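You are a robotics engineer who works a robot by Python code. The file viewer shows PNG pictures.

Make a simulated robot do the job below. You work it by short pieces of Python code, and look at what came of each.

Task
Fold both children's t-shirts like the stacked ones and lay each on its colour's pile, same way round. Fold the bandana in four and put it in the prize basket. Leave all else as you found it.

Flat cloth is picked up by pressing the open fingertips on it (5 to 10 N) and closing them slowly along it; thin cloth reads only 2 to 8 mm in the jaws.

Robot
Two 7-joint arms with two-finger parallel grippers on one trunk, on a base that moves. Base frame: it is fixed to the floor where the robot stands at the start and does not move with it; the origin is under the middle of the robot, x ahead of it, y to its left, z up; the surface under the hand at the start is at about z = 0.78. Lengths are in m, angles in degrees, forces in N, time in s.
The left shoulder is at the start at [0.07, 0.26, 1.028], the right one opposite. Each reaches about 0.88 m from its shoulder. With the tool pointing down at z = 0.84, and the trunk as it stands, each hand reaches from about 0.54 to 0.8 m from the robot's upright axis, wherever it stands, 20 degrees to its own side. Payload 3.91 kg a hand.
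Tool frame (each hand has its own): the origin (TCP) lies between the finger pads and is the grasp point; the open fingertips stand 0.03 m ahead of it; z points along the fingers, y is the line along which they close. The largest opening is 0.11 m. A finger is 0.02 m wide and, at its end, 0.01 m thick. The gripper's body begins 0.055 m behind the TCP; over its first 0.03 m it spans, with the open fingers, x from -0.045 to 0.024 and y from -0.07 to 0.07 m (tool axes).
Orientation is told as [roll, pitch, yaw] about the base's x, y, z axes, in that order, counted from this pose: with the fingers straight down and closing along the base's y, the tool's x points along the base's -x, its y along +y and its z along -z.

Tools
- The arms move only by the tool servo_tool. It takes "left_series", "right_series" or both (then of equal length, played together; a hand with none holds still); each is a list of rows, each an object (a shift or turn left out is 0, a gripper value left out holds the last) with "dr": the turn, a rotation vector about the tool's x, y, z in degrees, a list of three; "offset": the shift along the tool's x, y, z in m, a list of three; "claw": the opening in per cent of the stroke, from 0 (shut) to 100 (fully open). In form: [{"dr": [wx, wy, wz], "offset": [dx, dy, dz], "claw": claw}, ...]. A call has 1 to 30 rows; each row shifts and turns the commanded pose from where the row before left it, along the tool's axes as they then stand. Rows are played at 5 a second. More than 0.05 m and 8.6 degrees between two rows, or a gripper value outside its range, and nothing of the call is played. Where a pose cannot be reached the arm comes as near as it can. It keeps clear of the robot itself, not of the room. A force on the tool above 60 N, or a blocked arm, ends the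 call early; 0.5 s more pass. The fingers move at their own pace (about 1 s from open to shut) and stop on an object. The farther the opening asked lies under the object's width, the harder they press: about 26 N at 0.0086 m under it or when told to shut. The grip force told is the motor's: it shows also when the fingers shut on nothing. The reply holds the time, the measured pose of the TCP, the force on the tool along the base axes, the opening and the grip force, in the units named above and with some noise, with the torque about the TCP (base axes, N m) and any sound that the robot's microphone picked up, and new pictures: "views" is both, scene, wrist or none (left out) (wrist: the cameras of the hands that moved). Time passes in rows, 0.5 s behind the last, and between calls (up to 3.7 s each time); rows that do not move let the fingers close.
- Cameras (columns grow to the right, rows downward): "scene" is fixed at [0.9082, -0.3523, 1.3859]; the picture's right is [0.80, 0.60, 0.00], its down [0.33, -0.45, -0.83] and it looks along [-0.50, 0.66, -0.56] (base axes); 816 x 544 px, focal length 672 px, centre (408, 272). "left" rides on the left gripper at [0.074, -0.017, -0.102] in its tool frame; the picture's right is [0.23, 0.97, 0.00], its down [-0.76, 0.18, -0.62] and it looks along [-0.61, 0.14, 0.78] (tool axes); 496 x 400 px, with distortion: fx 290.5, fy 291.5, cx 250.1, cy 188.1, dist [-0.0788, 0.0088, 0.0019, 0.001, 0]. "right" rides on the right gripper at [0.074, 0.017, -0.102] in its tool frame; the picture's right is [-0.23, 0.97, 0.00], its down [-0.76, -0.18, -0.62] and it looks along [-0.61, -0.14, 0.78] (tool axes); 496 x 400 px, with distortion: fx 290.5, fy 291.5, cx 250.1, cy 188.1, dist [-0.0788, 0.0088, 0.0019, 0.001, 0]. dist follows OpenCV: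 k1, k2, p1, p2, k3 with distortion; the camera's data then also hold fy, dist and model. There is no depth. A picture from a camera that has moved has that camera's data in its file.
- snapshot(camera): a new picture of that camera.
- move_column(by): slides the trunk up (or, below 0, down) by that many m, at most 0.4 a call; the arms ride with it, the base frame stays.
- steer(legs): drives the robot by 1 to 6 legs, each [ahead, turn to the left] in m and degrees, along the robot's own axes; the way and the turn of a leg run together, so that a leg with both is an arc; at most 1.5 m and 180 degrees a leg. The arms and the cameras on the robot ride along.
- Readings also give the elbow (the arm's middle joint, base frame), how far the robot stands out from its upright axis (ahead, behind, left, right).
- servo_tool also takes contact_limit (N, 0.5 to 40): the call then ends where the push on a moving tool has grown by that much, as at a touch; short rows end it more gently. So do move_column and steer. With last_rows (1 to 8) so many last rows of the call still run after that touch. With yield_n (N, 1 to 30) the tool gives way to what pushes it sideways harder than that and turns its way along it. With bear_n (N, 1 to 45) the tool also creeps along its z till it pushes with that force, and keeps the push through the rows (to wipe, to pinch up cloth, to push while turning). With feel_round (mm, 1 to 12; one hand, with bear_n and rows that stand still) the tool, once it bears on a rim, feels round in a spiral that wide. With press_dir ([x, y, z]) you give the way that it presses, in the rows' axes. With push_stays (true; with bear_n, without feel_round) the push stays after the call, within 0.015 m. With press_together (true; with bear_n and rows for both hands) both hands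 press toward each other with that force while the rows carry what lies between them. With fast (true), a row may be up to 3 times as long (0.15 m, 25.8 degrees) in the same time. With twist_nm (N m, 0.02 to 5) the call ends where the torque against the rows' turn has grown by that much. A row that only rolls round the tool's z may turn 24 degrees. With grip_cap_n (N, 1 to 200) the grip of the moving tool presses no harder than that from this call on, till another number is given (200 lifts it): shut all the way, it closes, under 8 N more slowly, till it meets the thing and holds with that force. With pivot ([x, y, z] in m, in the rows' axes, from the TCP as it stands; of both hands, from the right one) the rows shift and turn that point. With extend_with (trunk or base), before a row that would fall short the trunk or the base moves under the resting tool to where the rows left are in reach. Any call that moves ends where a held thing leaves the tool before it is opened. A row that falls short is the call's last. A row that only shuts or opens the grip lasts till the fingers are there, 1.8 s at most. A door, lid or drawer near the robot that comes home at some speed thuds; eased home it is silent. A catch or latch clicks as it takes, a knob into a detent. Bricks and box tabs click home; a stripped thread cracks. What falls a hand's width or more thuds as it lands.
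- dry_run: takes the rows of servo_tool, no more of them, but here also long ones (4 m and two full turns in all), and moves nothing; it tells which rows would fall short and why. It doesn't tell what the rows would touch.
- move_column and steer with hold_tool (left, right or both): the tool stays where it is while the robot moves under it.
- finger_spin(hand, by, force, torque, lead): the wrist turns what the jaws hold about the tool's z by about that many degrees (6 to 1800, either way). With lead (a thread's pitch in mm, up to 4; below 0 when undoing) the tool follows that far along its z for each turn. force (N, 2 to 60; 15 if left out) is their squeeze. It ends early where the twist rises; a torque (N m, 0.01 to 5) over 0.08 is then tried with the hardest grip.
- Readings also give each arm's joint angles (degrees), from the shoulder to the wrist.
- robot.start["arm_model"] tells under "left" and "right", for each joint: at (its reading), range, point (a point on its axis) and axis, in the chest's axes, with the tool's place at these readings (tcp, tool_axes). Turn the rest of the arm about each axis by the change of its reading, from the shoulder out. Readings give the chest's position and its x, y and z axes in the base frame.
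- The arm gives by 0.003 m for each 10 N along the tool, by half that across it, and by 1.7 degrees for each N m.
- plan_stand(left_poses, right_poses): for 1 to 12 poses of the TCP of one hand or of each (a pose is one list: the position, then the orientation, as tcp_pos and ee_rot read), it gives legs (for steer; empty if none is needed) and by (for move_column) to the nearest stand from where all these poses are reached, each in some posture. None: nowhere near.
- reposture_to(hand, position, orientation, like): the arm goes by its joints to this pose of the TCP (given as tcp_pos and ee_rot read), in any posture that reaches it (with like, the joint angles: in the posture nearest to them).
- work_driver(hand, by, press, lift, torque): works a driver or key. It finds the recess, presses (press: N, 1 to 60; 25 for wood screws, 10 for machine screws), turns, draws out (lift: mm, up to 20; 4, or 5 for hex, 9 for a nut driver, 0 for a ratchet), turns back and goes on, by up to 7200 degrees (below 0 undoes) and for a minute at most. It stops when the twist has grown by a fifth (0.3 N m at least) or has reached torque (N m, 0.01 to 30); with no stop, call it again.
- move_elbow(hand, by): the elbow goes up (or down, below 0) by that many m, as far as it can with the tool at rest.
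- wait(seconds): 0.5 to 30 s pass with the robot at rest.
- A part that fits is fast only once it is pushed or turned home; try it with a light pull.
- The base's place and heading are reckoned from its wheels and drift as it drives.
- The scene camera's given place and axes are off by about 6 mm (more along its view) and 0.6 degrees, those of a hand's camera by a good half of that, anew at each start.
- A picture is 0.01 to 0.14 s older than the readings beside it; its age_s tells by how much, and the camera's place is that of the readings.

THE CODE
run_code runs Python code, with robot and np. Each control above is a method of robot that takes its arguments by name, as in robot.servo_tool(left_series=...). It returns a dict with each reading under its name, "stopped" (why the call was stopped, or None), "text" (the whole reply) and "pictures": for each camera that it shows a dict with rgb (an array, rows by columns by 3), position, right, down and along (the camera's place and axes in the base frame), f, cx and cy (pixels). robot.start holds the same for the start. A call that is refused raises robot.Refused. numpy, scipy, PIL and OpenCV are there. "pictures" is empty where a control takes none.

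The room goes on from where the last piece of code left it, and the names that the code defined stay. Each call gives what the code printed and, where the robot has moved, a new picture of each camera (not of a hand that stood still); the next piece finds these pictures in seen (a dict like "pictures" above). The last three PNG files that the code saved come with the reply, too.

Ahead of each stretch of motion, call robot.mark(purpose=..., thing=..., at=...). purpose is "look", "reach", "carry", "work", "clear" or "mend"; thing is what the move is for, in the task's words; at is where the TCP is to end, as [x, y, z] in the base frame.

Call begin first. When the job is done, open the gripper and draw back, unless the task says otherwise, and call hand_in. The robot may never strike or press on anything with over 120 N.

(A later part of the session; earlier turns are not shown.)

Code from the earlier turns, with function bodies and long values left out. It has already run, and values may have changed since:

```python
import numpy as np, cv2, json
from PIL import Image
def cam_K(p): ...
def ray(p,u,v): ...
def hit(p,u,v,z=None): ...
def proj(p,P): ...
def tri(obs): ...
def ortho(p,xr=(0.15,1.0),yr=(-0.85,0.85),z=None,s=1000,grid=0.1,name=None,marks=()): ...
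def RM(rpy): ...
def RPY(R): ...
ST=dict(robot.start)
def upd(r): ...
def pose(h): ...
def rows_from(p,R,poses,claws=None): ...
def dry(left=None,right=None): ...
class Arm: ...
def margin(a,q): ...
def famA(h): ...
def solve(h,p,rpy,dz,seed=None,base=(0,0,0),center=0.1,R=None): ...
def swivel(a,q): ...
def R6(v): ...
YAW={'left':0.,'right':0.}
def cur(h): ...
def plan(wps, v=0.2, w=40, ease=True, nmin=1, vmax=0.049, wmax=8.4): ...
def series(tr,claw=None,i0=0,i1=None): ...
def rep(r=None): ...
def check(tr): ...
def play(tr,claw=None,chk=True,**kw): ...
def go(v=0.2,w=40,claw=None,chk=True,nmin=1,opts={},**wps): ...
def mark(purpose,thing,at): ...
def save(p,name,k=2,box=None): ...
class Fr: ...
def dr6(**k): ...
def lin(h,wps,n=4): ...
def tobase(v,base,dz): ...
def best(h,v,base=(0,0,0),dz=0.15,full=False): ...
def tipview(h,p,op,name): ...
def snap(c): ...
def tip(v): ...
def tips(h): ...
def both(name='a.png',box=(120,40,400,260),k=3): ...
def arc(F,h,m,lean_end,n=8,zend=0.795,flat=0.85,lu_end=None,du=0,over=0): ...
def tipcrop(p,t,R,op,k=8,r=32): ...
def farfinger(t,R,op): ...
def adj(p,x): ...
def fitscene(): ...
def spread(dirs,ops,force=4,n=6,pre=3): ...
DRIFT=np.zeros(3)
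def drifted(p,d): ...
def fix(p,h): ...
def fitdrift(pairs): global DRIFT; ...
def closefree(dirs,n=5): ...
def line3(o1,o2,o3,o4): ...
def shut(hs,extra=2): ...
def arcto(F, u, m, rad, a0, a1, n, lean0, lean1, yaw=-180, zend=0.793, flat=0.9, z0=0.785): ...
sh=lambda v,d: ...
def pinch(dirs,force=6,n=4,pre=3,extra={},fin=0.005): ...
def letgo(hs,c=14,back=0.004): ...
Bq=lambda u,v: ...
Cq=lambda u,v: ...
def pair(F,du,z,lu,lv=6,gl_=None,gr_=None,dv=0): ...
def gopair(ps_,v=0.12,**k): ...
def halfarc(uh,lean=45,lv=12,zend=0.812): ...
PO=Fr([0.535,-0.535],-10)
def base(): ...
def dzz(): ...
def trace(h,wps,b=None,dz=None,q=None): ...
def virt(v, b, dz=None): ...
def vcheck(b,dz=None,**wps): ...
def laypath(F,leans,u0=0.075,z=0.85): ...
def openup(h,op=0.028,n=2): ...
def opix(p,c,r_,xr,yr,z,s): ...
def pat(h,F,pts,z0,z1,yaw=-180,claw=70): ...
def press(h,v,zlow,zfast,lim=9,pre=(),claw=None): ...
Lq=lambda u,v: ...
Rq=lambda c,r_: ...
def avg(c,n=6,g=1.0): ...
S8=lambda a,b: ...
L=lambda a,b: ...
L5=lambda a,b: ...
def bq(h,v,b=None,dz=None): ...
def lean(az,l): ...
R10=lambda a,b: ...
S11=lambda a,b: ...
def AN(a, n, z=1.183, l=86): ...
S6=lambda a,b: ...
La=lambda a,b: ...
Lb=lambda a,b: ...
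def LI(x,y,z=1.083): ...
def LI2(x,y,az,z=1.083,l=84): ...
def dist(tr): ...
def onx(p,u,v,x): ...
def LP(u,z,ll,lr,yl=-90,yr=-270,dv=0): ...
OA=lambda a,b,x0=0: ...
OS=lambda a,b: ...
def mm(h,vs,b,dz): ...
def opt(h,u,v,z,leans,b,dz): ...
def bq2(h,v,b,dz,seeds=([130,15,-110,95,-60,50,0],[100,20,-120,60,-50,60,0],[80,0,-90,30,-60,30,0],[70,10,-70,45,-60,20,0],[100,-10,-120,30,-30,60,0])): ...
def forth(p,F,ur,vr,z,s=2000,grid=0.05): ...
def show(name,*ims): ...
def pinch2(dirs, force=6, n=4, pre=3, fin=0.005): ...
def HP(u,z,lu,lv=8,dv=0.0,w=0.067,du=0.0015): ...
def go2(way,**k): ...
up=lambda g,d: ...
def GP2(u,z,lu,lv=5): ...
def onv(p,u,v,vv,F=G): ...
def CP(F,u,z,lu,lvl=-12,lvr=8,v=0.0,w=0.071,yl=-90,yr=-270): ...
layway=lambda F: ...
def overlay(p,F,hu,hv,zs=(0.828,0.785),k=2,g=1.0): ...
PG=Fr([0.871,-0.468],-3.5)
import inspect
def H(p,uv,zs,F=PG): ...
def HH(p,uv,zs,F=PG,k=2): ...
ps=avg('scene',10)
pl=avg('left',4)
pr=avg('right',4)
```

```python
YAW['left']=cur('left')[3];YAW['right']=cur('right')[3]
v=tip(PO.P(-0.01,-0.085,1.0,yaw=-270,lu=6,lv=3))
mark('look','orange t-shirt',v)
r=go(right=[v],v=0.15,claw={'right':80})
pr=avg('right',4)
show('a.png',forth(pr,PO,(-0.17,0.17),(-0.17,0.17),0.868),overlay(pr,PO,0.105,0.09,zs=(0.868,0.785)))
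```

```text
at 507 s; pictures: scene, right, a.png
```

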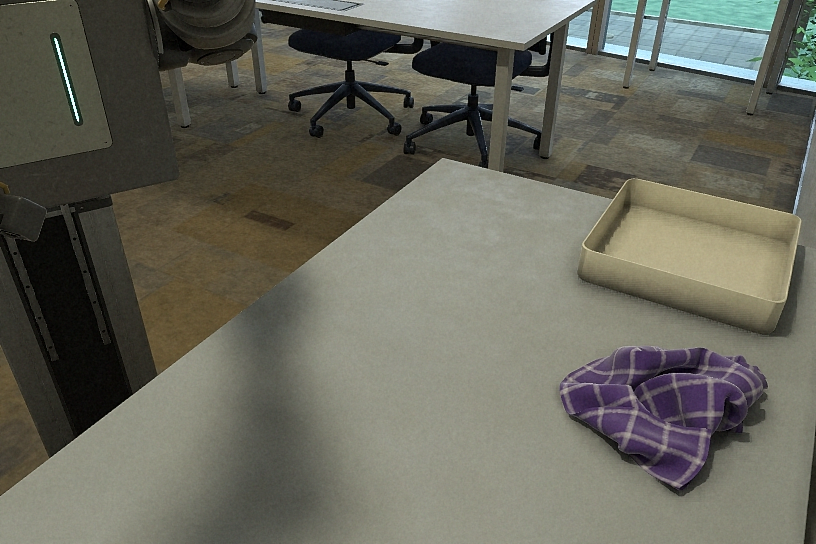

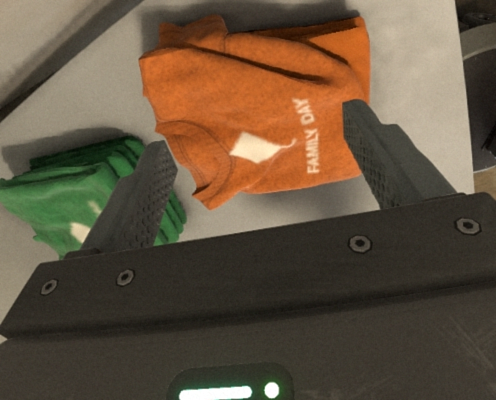

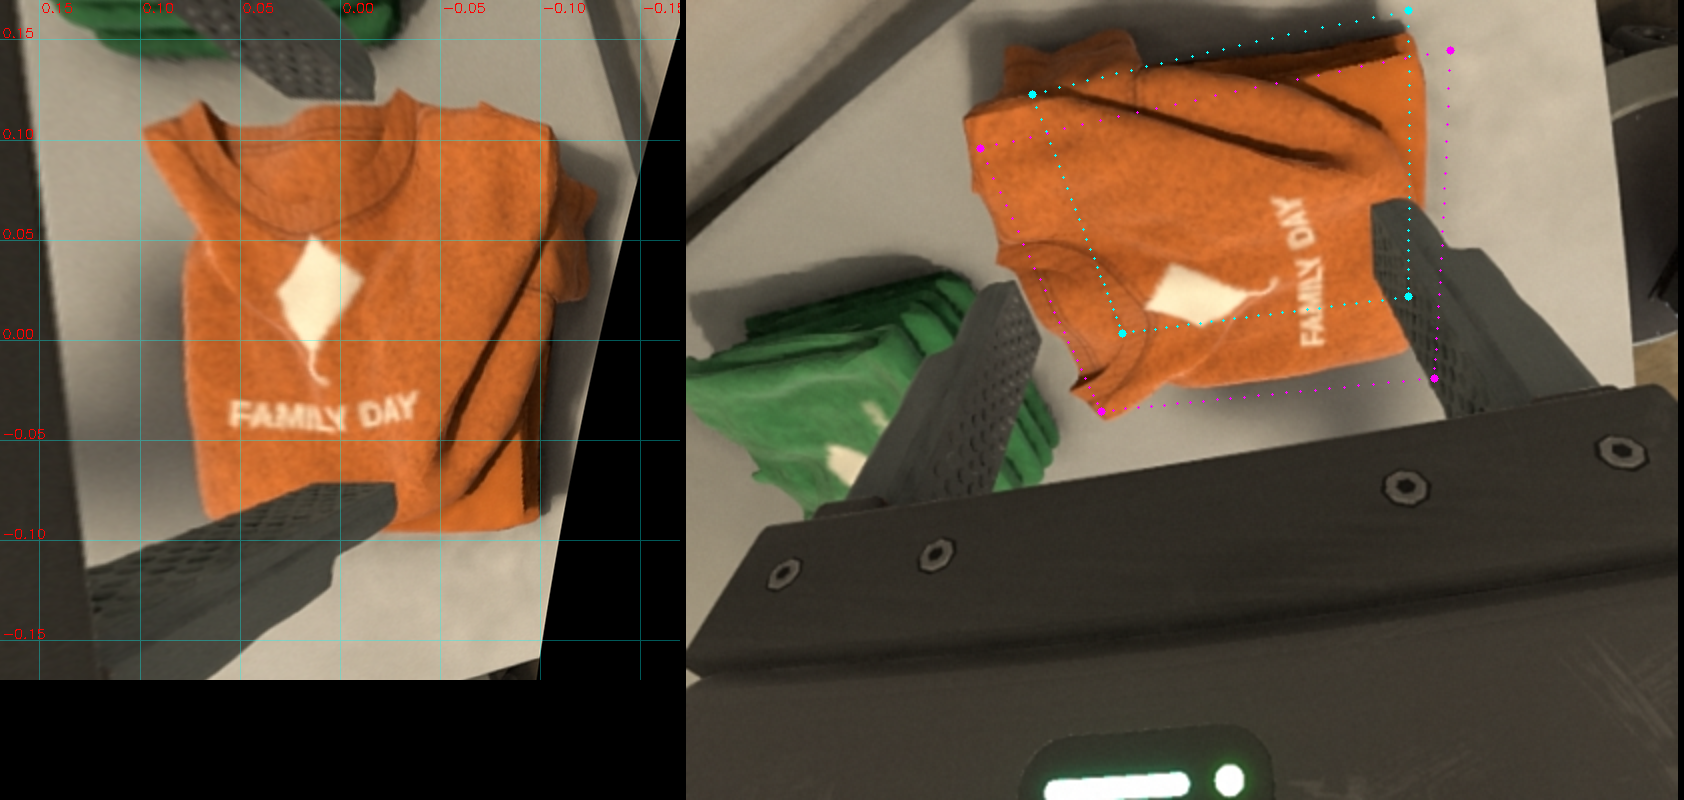

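```python
pr=avg('right',10);pl=avg('left',10)
save(pr,'a.png',5,(120,0,390,220))
save(pl,'b.png',6,(110,100,300,260))
print(PO.inv(pr['position']),pr['position'],PO.inv(pl['position']),pl['position'])
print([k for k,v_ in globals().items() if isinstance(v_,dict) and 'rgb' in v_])
```

```text
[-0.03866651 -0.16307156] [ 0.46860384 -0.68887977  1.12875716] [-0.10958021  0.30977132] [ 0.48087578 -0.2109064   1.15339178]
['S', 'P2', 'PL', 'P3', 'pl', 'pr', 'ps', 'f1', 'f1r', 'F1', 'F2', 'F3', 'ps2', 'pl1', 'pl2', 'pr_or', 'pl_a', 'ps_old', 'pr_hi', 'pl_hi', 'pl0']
at 507 s; pictures: a.png, b.png
```

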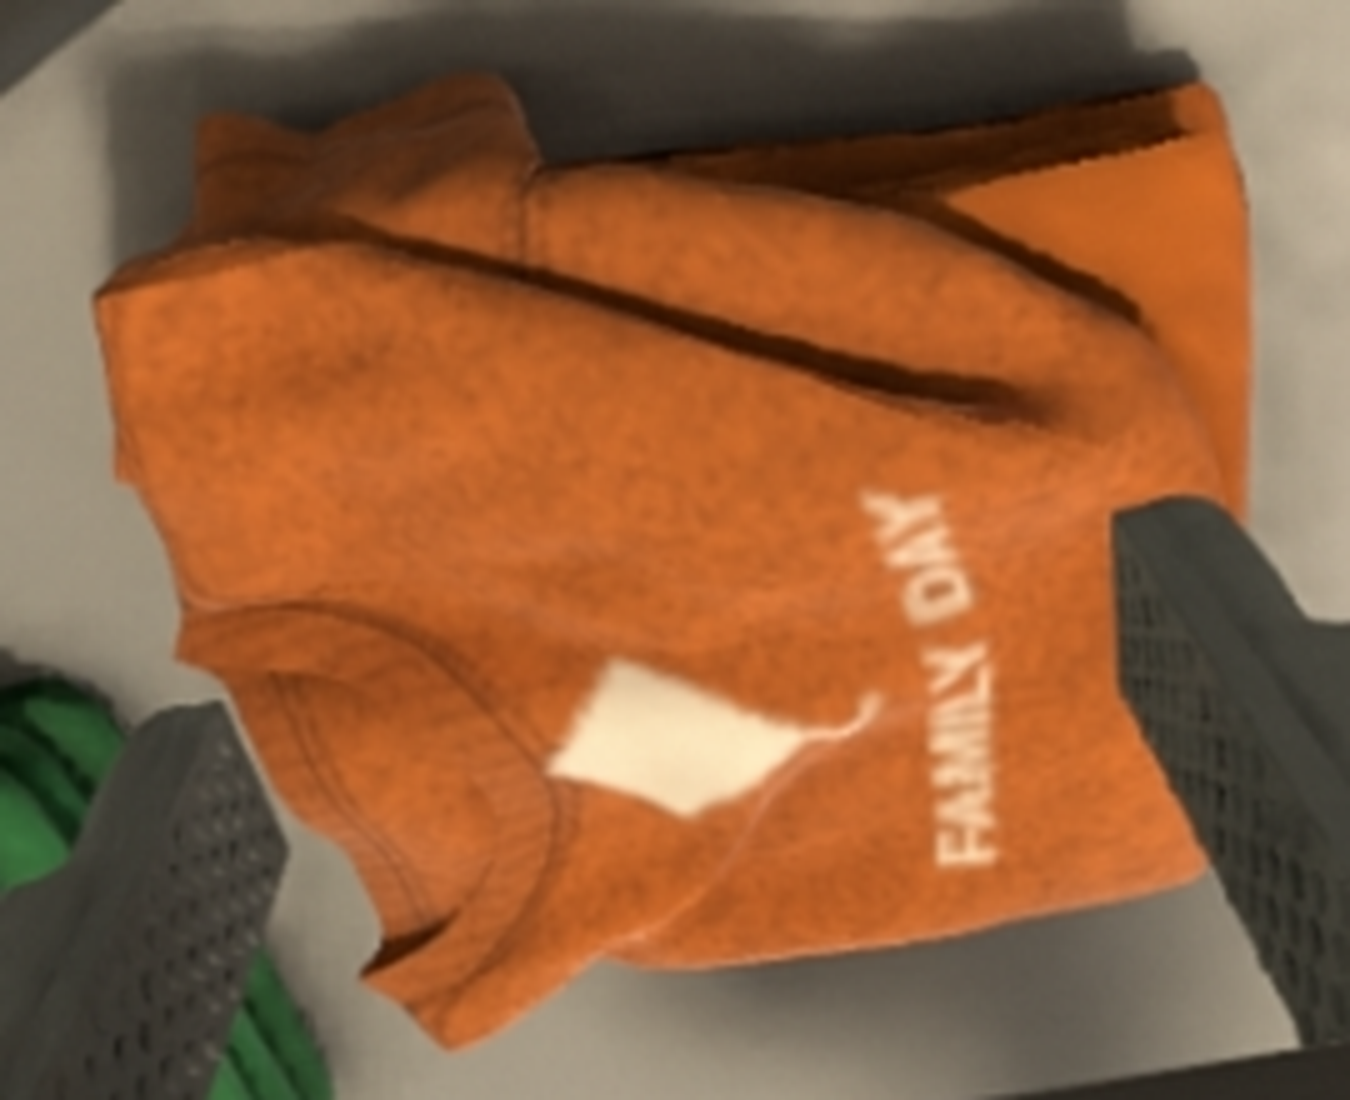

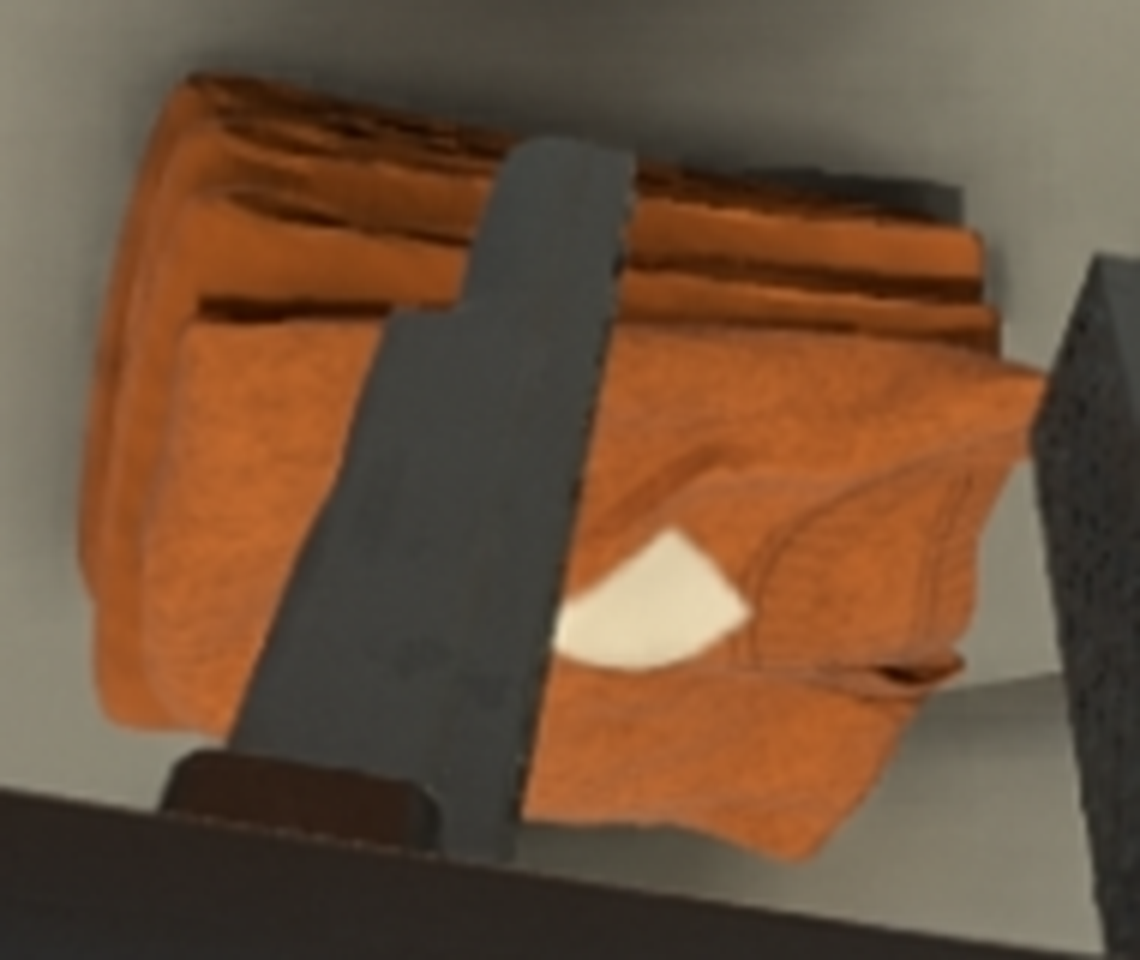

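```python
def T(*obs,F=PO):
    X,e=tri(list(obs));print(F.inv(X).round(3),'z',round(X[2],3),np.round(e,4));return X
L=lambda x,y:(pl,110+x/6-.5,100+y/6-.5);Rr=lambda x,y:(pr,120+x/5-.5,y/5-.5)
print('pile top near right');T(L(105,722),Rr(1225,135))
print('kite top');T(L(750,610),Rr(548,770))
print('kite left');T(L(673,528),Rr(690,817))
print('R shoulder');T(L(803,860),Rr(97,297))
print('L shoulder');T(L(1055,378),Rr(450,1050))
print('collar R');T(L(962,662),Rr(178,655))
print('near left');T(L(188,325),Rr(1215,875))
for nm,o in [('pile NL',L(185,197)),('pile FL',L(995,308)),('sleeve',Rr(480,75)),('sleeve2',Rr(200,120)),('armpit',Rr(540,172)),('pile right edge',Rr(900,190))]:
    print(nm,[(z,PO.inv(hit(*o,z)).round(3).tolist()) for z in (0.82,0.835,0.85)])
```

```text
pile top near right
[-0.1   -0.082] z 0.835 [0.0014 0.0014]
kite top
[0.049 0.011] z 0.87 [0.0019 0.0019]
kite left
[0.023 0.033] z 0.865 [0.0012 0.0012]
R shoulder
[ 0.105 -0.105] z 0.865 [0.002 0.002]
L shoulder
[0.1   0.095] z 0.87 [0.0028 0.0028]
collar R
[ 0.131 -0.024] z 0.853 [0.0025 0.0025]
near left
[-0.093  0.074] z 0.859 [0.0002 0.0002]
pile NL [(0.82, [-0.095, 0.078]), (0.835, [-0.096, 0.089]), (0.85, [-0.096, 0.099])]
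pile FL [(0.82, [0.105, 0.078]), (0.835, [0.096, 0.089]), (0.85, [0.086, 0.099])]
sleeve [(0.82, [0.037, -0.117]), (0.835, [0.033, -0.119]), (0.85, [0.029, -0.121])]
sleeve2 [(0.82, [0.095, -0.122]), (0.835, [0.088, -0.124]), (0.85, [0.082, -0.126])]
armpit [(0.82, [0.03, -0.097]), (0.835, [0.027, -0.1]), (0.85, [0.023, -0.103])]
pile right edge [(0.82, [-0.039, -0.079]), (0.835, [-0.039, -0.083]), (0.85, [-0.039, -0.087])]
at 507 s; pictures: none, as the robot has not moved
```

```python
import linecache
ks=sorted([int(k[4:]) for k in linecache.cache if k.startswith('code') and k[4:].isdigit()])
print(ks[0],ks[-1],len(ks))
tot=0
for k in ks:
    if k<138 or k>176: continue
    s=''.join(linecache.getlines('code%d'%k))
    if 'mark(' in s:
        s='\n'.join(l for l in s.split('\n') if not l.startswith(('show(','save(','print(','ps=','pl=','pr=')))
        print('#####',k);print(s);tot+=len(s)
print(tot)
```

```text
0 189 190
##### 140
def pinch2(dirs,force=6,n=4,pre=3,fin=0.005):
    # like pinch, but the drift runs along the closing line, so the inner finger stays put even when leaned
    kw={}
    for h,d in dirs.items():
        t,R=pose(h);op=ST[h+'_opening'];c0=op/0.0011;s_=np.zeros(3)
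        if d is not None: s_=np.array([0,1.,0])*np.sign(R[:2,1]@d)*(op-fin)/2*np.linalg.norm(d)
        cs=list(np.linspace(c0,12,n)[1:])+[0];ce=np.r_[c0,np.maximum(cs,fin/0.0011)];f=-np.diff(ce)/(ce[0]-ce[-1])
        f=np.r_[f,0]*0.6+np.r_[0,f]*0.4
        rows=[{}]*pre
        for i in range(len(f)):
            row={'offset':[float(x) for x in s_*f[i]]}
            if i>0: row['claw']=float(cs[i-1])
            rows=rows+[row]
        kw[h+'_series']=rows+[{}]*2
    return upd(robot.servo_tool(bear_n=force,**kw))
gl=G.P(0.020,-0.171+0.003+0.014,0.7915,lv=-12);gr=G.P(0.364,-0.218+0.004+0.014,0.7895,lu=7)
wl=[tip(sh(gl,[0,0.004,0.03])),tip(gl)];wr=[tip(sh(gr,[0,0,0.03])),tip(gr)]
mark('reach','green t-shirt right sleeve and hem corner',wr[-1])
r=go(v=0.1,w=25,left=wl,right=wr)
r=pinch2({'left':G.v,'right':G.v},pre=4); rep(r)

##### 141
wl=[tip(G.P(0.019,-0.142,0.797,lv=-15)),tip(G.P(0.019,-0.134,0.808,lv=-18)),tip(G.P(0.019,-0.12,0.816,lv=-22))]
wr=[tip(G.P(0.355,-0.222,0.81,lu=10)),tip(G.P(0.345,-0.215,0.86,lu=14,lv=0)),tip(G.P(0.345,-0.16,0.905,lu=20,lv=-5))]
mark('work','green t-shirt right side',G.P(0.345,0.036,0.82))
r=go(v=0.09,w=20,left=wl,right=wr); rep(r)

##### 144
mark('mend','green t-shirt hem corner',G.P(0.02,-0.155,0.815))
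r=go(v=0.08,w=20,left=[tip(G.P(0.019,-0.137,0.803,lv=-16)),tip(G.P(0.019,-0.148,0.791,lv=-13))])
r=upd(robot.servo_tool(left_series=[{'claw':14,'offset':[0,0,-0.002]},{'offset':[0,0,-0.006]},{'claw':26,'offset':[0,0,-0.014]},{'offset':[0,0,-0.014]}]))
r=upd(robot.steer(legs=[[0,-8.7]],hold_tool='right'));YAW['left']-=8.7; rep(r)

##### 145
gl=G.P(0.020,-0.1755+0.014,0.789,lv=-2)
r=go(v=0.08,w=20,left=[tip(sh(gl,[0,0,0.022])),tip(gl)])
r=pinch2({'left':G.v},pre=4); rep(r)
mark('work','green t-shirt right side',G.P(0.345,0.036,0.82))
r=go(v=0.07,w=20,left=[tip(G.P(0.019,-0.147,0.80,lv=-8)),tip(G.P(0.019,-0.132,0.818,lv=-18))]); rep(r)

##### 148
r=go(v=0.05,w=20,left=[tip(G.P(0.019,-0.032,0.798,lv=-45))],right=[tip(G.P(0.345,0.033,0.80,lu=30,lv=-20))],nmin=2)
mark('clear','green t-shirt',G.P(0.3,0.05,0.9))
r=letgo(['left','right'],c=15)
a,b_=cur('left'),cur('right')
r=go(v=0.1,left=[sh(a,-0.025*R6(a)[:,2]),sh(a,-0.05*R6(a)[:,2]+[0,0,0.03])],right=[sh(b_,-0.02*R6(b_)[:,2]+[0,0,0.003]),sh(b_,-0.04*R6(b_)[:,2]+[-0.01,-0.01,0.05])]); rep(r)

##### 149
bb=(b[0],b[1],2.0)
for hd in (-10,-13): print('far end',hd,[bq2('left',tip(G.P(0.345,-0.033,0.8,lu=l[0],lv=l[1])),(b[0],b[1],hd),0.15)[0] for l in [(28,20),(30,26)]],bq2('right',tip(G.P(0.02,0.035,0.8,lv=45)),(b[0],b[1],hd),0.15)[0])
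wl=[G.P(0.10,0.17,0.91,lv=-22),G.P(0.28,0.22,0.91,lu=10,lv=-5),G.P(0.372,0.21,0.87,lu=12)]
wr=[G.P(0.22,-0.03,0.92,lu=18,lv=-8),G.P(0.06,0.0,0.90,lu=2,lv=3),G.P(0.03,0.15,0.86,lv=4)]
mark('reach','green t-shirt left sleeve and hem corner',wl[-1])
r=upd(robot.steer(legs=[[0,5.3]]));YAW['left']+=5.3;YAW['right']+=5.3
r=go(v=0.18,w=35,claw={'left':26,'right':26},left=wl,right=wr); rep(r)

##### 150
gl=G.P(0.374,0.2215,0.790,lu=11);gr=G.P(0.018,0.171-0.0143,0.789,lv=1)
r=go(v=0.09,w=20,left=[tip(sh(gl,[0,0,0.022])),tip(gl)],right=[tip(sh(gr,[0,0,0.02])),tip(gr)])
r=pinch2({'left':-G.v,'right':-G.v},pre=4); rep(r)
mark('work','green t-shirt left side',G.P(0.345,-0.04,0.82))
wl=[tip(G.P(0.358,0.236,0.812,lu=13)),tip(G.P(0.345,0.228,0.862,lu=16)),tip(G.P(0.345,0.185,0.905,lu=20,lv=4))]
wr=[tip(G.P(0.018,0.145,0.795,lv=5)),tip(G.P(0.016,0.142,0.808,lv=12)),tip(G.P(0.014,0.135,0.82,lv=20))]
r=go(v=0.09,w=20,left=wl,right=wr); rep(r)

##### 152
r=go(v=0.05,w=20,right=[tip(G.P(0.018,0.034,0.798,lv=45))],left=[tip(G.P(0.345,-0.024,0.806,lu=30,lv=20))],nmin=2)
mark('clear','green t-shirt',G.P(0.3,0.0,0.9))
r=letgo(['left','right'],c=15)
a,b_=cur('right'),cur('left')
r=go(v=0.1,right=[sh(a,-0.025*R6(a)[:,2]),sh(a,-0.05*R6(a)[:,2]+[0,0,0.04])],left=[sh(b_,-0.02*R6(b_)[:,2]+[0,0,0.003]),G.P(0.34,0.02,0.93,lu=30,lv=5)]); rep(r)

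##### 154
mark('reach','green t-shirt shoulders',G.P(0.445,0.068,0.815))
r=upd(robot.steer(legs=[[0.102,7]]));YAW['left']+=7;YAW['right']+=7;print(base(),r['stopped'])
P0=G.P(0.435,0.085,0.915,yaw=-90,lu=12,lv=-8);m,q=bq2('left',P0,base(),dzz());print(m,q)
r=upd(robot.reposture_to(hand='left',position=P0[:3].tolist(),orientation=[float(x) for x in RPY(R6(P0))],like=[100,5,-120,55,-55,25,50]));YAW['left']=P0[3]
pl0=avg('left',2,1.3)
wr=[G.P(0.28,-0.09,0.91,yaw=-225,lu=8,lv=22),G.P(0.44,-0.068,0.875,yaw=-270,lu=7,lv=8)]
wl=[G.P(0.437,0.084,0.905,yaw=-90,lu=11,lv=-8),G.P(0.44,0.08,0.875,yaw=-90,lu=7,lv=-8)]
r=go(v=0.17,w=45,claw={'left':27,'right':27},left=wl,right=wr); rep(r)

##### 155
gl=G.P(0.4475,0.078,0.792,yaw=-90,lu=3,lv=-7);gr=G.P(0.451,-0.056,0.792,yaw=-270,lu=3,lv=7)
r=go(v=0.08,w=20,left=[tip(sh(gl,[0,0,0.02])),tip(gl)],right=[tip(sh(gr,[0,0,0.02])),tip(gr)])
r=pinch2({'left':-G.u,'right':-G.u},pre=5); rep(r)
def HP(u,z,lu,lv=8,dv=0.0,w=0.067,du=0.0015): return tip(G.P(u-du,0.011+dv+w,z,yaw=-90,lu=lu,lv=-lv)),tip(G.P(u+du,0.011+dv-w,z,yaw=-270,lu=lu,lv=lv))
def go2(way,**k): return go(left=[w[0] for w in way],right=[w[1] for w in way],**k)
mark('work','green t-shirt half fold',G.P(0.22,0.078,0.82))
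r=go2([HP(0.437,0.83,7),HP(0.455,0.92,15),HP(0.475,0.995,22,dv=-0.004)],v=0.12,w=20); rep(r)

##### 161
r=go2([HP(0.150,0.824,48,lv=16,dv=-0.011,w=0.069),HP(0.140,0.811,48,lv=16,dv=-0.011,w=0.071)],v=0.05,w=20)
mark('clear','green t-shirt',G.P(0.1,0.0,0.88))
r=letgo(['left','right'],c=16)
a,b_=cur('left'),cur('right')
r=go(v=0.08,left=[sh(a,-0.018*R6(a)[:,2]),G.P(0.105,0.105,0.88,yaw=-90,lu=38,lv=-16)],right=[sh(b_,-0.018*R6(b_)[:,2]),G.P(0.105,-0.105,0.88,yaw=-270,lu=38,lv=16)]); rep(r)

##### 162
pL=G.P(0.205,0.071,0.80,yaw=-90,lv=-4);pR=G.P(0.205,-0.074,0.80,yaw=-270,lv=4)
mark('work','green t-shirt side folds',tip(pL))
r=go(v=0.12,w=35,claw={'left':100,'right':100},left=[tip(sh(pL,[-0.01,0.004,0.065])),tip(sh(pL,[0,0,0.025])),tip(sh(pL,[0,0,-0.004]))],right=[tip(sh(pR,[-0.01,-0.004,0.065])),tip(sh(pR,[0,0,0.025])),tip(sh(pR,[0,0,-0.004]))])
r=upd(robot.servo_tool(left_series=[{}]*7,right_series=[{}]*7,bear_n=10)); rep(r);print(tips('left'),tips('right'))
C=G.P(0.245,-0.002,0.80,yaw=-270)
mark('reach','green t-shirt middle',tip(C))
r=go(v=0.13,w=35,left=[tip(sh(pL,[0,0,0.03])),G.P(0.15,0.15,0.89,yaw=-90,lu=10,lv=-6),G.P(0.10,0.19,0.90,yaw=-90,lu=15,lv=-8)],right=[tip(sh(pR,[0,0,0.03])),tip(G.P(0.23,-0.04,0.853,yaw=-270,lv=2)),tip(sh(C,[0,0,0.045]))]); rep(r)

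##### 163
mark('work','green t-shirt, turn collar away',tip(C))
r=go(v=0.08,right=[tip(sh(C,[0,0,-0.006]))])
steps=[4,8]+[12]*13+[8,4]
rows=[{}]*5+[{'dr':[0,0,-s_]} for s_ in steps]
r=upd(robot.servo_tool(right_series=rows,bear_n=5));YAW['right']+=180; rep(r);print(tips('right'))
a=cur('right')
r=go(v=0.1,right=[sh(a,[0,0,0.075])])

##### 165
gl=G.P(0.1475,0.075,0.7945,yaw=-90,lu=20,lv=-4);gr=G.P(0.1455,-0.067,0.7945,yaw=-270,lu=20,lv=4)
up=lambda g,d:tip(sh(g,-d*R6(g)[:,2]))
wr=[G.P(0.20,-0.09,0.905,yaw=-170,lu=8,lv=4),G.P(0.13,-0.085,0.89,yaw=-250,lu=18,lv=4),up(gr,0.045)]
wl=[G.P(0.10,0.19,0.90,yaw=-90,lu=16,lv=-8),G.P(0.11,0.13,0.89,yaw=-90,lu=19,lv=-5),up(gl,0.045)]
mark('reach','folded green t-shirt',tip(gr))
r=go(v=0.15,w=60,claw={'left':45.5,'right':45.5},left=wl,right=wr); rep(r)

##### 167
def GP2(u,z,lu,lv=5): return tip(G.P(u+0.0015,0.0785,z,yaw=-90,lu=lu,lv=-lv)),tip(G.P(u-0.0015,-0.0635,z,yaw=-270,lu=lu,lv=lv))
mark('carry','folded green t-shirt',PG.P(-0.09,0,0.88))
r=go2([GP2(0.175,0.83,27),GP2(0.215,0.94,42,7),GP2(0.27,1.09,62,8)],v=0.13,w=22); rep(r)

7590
at 507 s; pictures: none, as the robot has not moved
```

```python
gl=tip(PO.P(0.105,0.072,0.85,yaw=-90,lu=3,lv=-7));gr=tip(PO.P(0.10,-0.066,0.85,yaw=-270,lu=3,lv=7))
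b0=base()
def arc(b,d,t):
    a=np.radians(b[2]);tt=np.radians(t)
    if abs(tt)<1e-6: return (b[0]+d*np.cos(a),b[1]+d*np.sin(a),b[2])
    R_=d/tt;return (b[0]+R_*(np.sin(a+tt)-np.sin(a)),b[1]-R_*(np.cos(a+tt)-np.cos(a)),b[2]+t)
for d in (0.12,0.15,0.18):
    for t in (-8,-14,-20):
        bb=arc(b0,d,t)
        print(d,t,np.round(bb,3),bq2('left',gl,bb,0.15),bq2('right',gr,bb,0.15))
print(ST['left_joint angles'],ST['right_joint angles'],[k for k in ST if 'elbow' in k],ST.get('right_elbow'),ST.get('stands out'))
```

```text
0.12 -8 [  0.126  -0.076 -30.1  ] (-10, [74, -22, -15, 14, -55, -76, 12]) (14, [96, 7, -133, 40, -57, 41, 23])
0.12 -14 [  0.123  -0.082 -36.1  ] (9, [95, -14, -125, 42, -60, 27, 90]) (-6, [94, -5, -146, 29, -47, 54, 30])
0.12 -20 [  0.12   -0.087 -42.1  ] (21, [96, 0, -116, 57, -63, 16, 93]) (-36, [94, -11, -146, 30, -39, 56, 39])
0.15 -8 [  0.153  -0.09  -30.1  ] (1, [97, -22, -130, 42, -55, 31, 95]) (23, [97, 15, -123, 55, -61, 29, 26])
0.15 -14 [  0.149  -0.096 -36.1  ] (15, [94, -8, -112, 52, -67, 14, 90]) (15, [96, 1, -132, 41, -58, 40, 24])
0.15 -20 [  0.145  -0.103 -42.1  ] (21, [97, 3, -115, 68, -63, 12, 100]) (-4, [93, -13, -146, 28, -48, 55, 30])
0.18 -8 [  0.18   -0.103 -30.1  ] (6, [91, -17, -105, 45, -72, 10, 85]) (23, [99, 21, -120, 68, -61, 22, 31])
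0.18 -14 [  0.175  -0.111 -36.1  ] (18, [95, -5, -111, 64, -66, 10, 98]) (23, [97, 8, -122, 56, -61, 28, 28])
0.18 -20 [  0.17   -0.119 -42.1  ] (22, [98, 5, -115, 77, -62, 8, 106]) (16, [96, -6, -131, 42, -57, 39, 26])
[120.6, -13.3, -110.7, 72.9, -71.1, 20.5, 105.1] [114.9, 24.5, -133.7, 55.5, -67.3, 37.8, 19.8] ['left_elbow', 'right_elbow'] [0.2401, -0.5379, 1.308] [0.74, 0.28, 0.33, 0.48]
at 507 s; pictures: none, as the robot has not moved
```

```python
bb=np.array(arc(base(),0.16,-14))
hl=sh(gl,[-0.015,0,0.10]);hr=sh(gr,[-0.015,0,0.10])
vl,vr=virt(hl,bb),virt(hr,bb);print(vl,vr)
mark('mend','orange t-shirt shoulders',hr)
r=go(v=0.18,w=35,claw={'left':36,'right':36},left=[vl],right=[vr])
h0=base()[2]
r=upd(robot.steer(legs=[[0.16,-14]]));dh=base()[2]-h0;YAW['left']+=dh;YAW['right']+=dh;rep(r)
pl=avg('left',4);pr=avg('right',4)
show('a.png',forth(pl,PO,(-0.1,0.2),(-0.17,0.17),0.865),forth(pr,PO,(-0.1,0.2),(-0.17,0.17),0.865))
print(PO.inv(tips('left')),PO.inv(tips('right')))
```

```text
[  0.57260786  -0.27420178   0.97973537 -86.           3.48098747  -6.77367893] [   0.57775628   -0.41950541    0.97973537 -266.            2.50439683    7.19221777]
left [   0.632   -0.483    0.98  -100.798    1.913   -7.495] F [0.2, 0.1, 0.7] op 0.0405 g 0.1 q [107.8, -7.8, -114.1, 63.7, -66.8, 23.1, 100.5]
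right [   0.6     -0.626    0.98  -280.469    3.994    6.282] F [0.8, -0.5, -0.3] op 0.0396 g 0.0 q [107.3, 7.1, -124.7, 54.6, -66.5, 37.9, 24.6]
t 511.9 base [0.1627, -0.1004, -36.7] chest [0.1594, -0.0987, 1.1784] stopped None
[0.0876672  0.06428745] [ 0.08142631 -0.07430964]
at 512 s; pictures: scene, right, left, a.png
```

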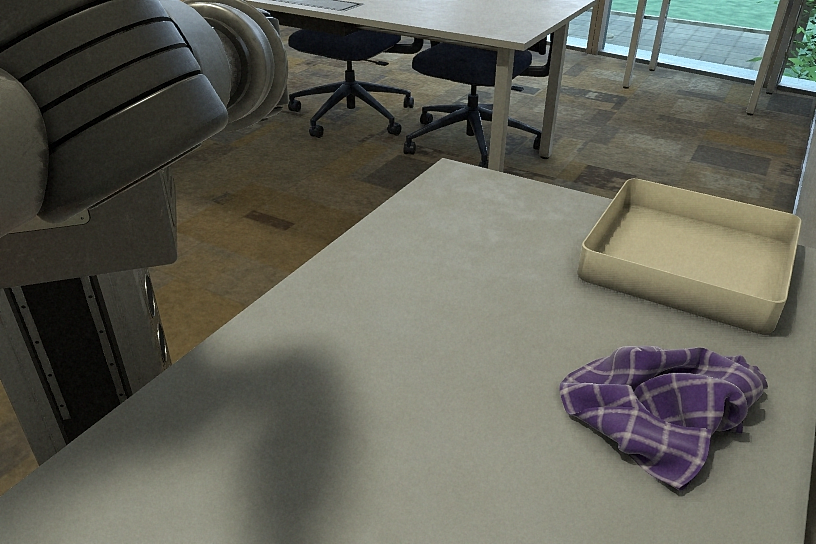

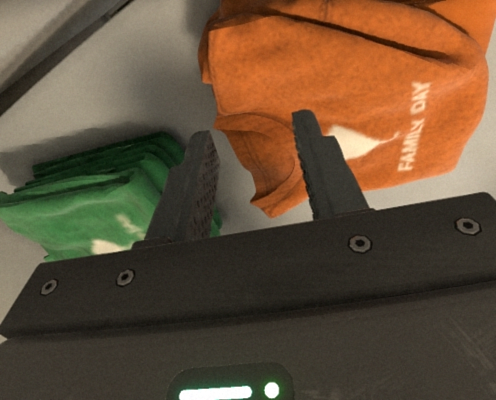

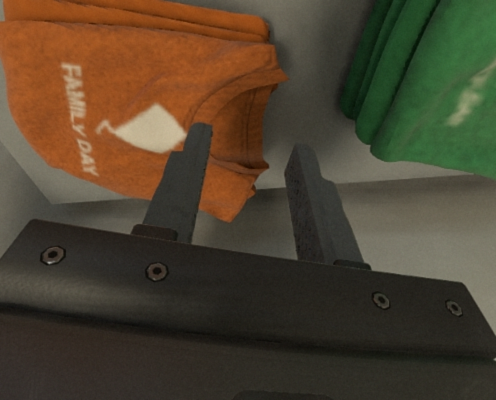

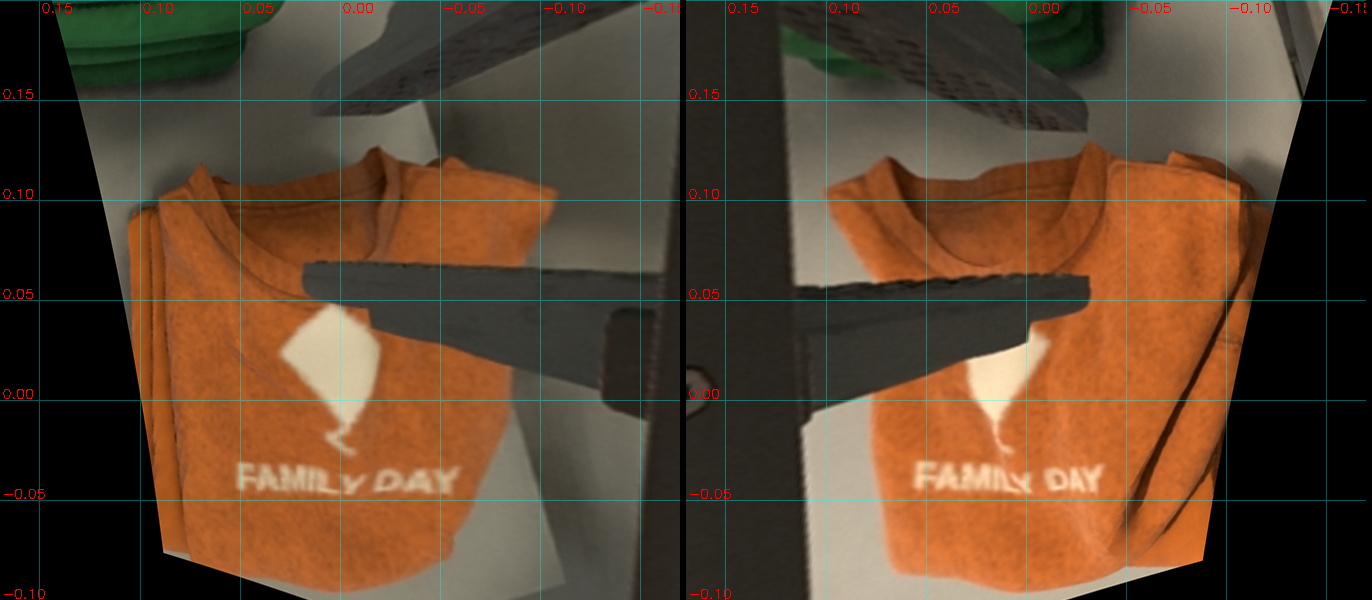

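```python
gl=PO.P(0.104,0.077,0.850,yaw=-90,lu=2,lv=-7);gr=PO.P(0.111,-0.057,0.850,yaw=-270,lu=2,lv=7)
mark('mend','orange t-shirt shoulders',tip(gr))
r=go(v=0.08,w=20,left=[tip(sh(gl,[0,0,0.04])),tip(gl)],right=[tip(sh(gr,[0,0,0.04])),tip(gr)]);rep(r)
pl=avg('left',3);pr=avg('right',3)
show('a.png',*[np.array(Image.fromarray(p['rgb']).crop((100,0,400,260)).resize((900,780),Image.BICUBIC)) for p in (pl,pr)])
```

```text
left [   0.651   -0.474    0.88  -100.196    0.426   -7.19 ] F [0.5, 0.0, 2.0] op 0.0405 g 0.0 q [97.0, -6.4, -117.1, 60.1, -61.5, 17.2, 97.3]
right [   0.633   -0.614    0.88  -280.021    3.161    6.45 ] F [1.3, -0.8, 3.5] op 0.0394 g 0.2 q [95.0, -2.3, -132.2, 37.3, -59.8, 41.8, 22.7]
t 514.1 base [0.1627, -0.1004, -36.7] chest [0.16, -0.099, 1.1785] stopped None
  > left joints allow a turn about the tool's z of: [290.0, -90.0]
  > right joints allow a turn about the tool's z of: [160.0, -210.0]
at 514 s; pictures: scene, right, left, a.png
```

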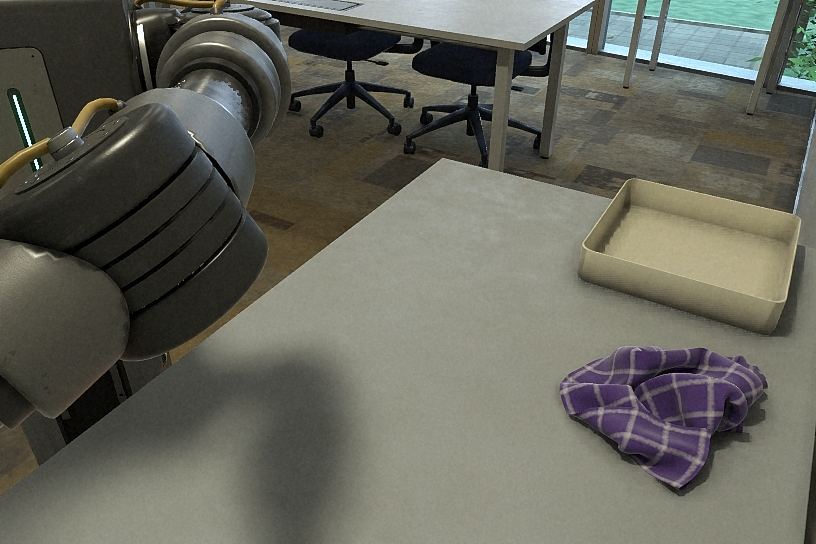

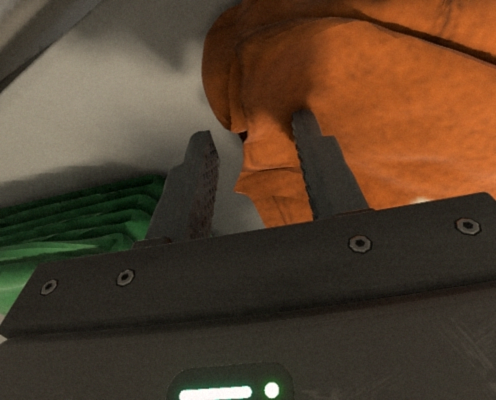

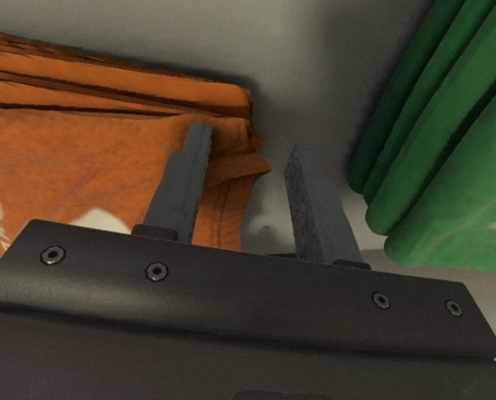

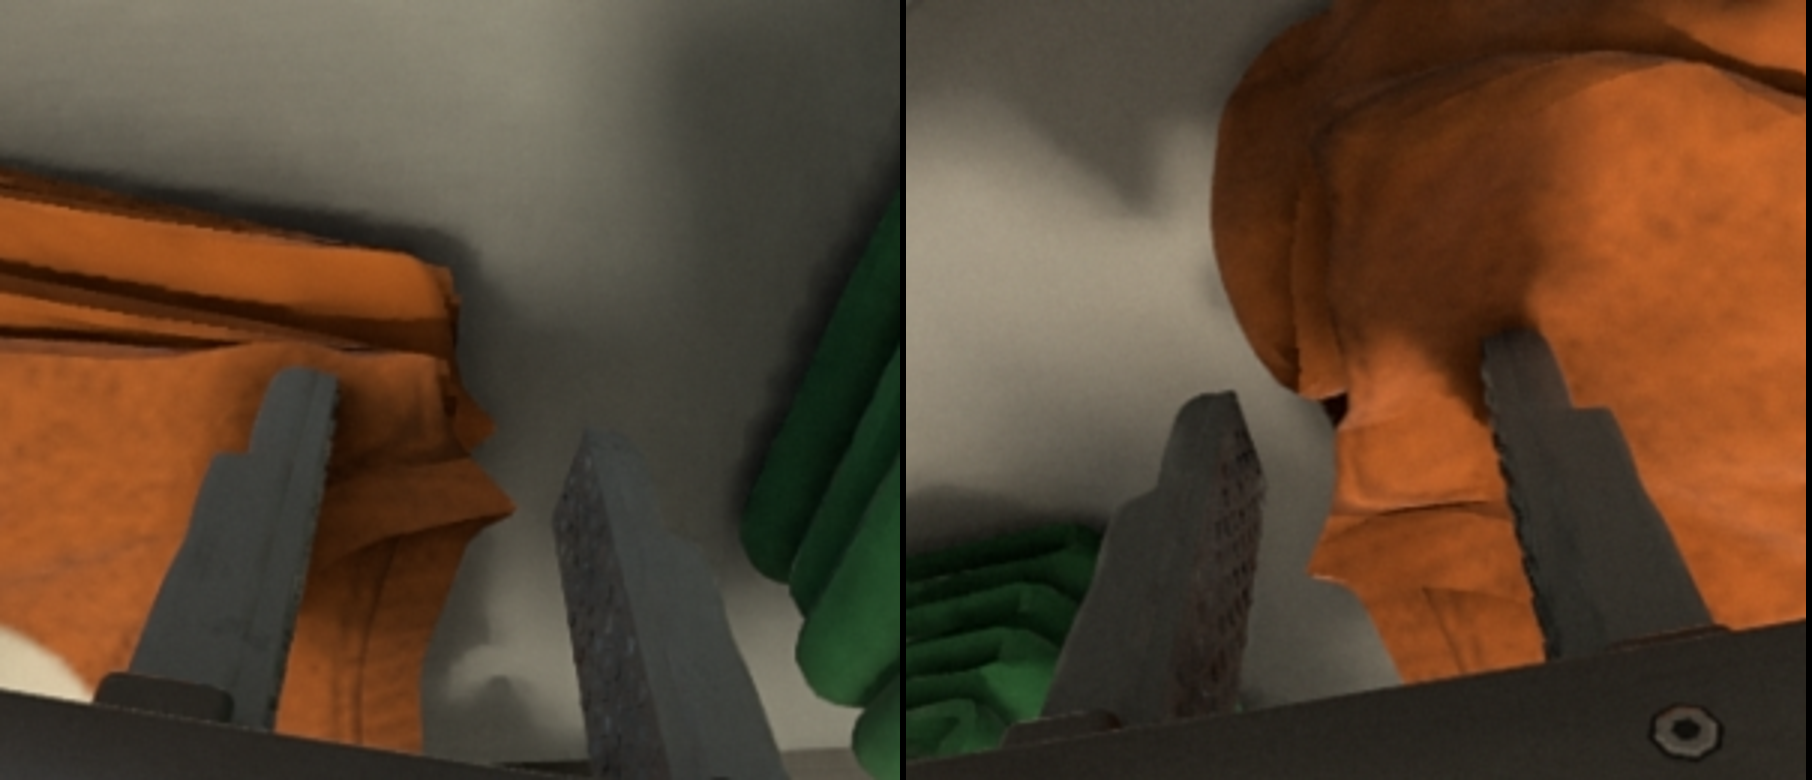

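```python
r=pinch2({'left':-PO.u,'right':-PO.u},force=5,pre=4);print(tips('left'),tips('right'),ST['left_opening'],ST['right_opening'])
def OP(F,u,z,lu,lvl=-7,lvr=7,v=0.01,w=0.067,yl=-90,yr=-270): return CP(F,u,z,lu,lvl,lvr,v=v,w=w,yl=yl,yr=yr)
w=OP(PO,0.075,0.93,10)
mark('mend','orange t-shirt',w[1])
r=go2([OP(PO,0.088,0.875,4),w],v=0.1,w=20);rep(r)
pl=avg('left',3);pr=avg('right',3)
show('a.png',*[np.array(Image.fromarray(p['rgb']).crop((0,0,496,280)).resize((992,560),Image.BICUBIC)) for p in (pl,pr)])
```

```text
[ 0.63526751 -0.47483327  0.84794818] [ 0.61960804 -0.60734393  0.84913728] 0.0043 0.0049
left [  0.616  -0.468   0.958 -99.987   8.579  -8.654] F [0.1, -0.4, 0.5] op 0.0024 g 25.6 q [105.6, -5.6, -110.0, 75.2, -69.4, 8.8, 108.8]
right [   0.592   -0.607    0.957 -279.742   10.961    5.664] F [0.6, -0.2, -0.9] op 0.0041 g 3.0 q [104.6, 16.6, -114.2, 71.9, -62.3, 20.9, 32.4]
t 519.2 base [0.1627, -0.1004, -36.7] chest [0.1602, -0.0995, 1.1784] stopped None
  > left joints allow a turn about the tool's z of: [300.0, -70.0]
  > right joints allow a turn about the tool's z of: [150.0, -220.0]
at 520 s; pictures: scene, right, left, a.png
```

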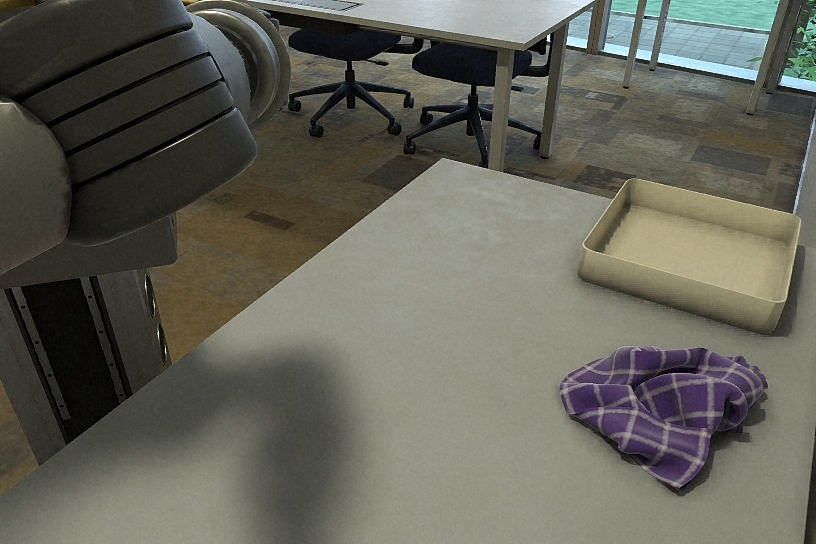

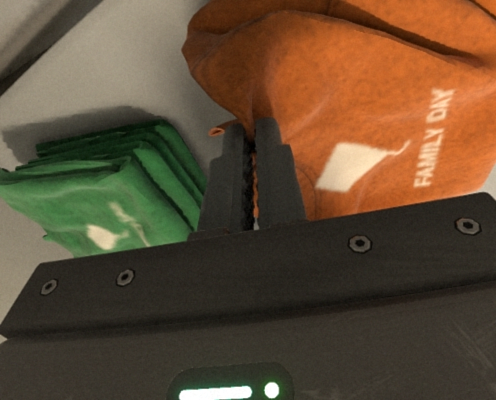

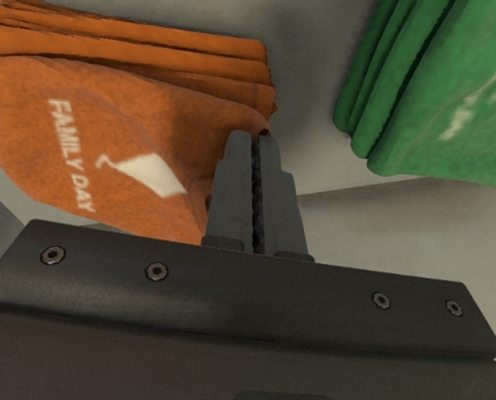

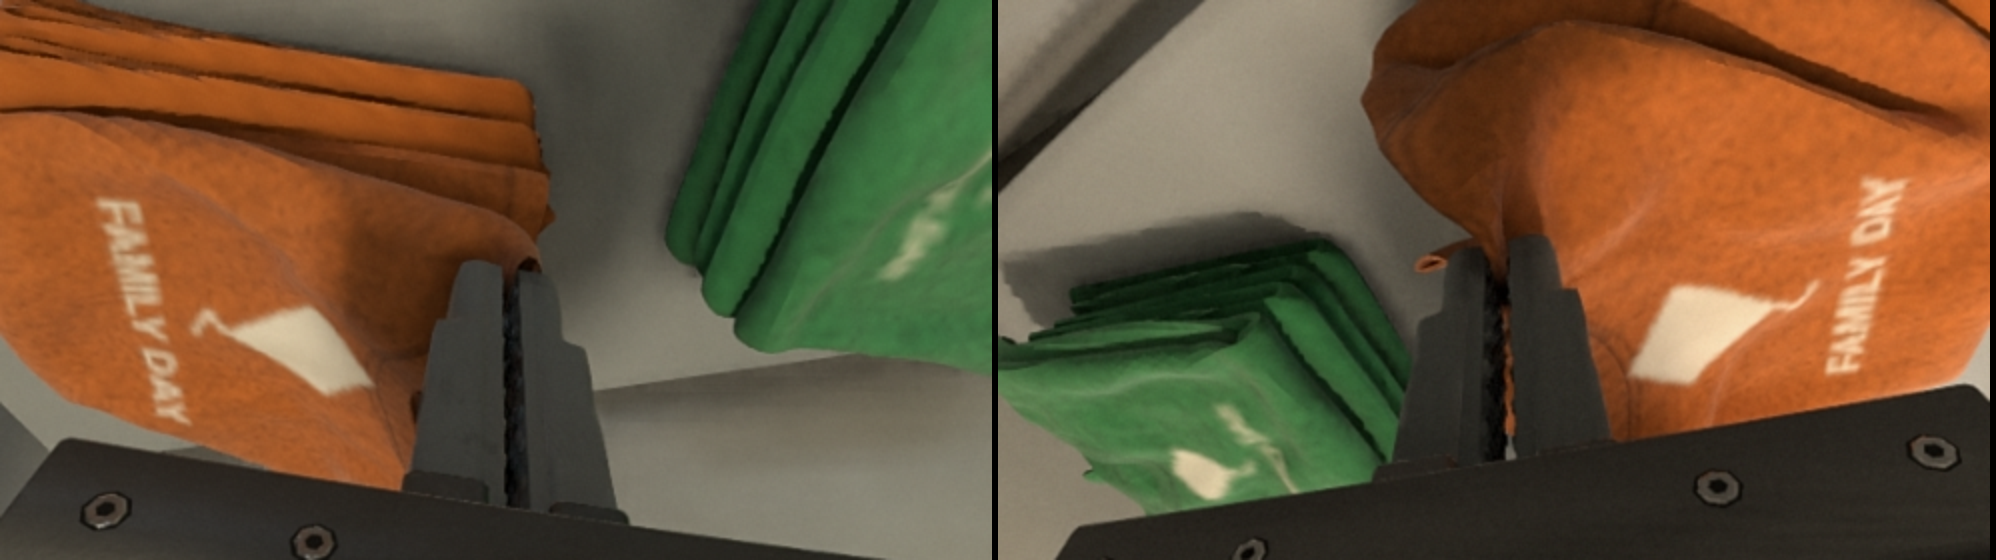

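```python
way=[OP(PO,0.03,1.03,20,-8,5),OP(PO,0.0,1.15,33,-14,-2)]
mark('mend','orange t-shirt',[0.57,-0.07,1.28])
r=go2(way,v=0.15,w=25)
r=upd(robot.move_column(by=0.13));rep(r)
pl=avg('left',2);pr=avg('right',2)
show('a.png',pl['rgb'],pr['rgb'])
```

```text
left [  0.534  -0.451   1.303 -99.842  30.033 -19.283] F [0.2, -0.7, 2.1] op 0.0024 g 26.6 q [140.4, -11.6, -107.8, 95.9, -70.2, 12.9, 133.2]
right [   0.51    -0.587    1.303 -279.923   31.872   -8.043] F [0.7, -0.6, -0.8] op 0.0039 g 3.2 q [128.9, 34.2, -103.0, 109.6, -68.2, 6.4, 52.6]
t 524.4 base [0.1627, -0.1004, -36.7] chest [0.1604, -0.0999, 1.3087] stopped None
at 525 s; pictures: scene, right, left, a.png
```

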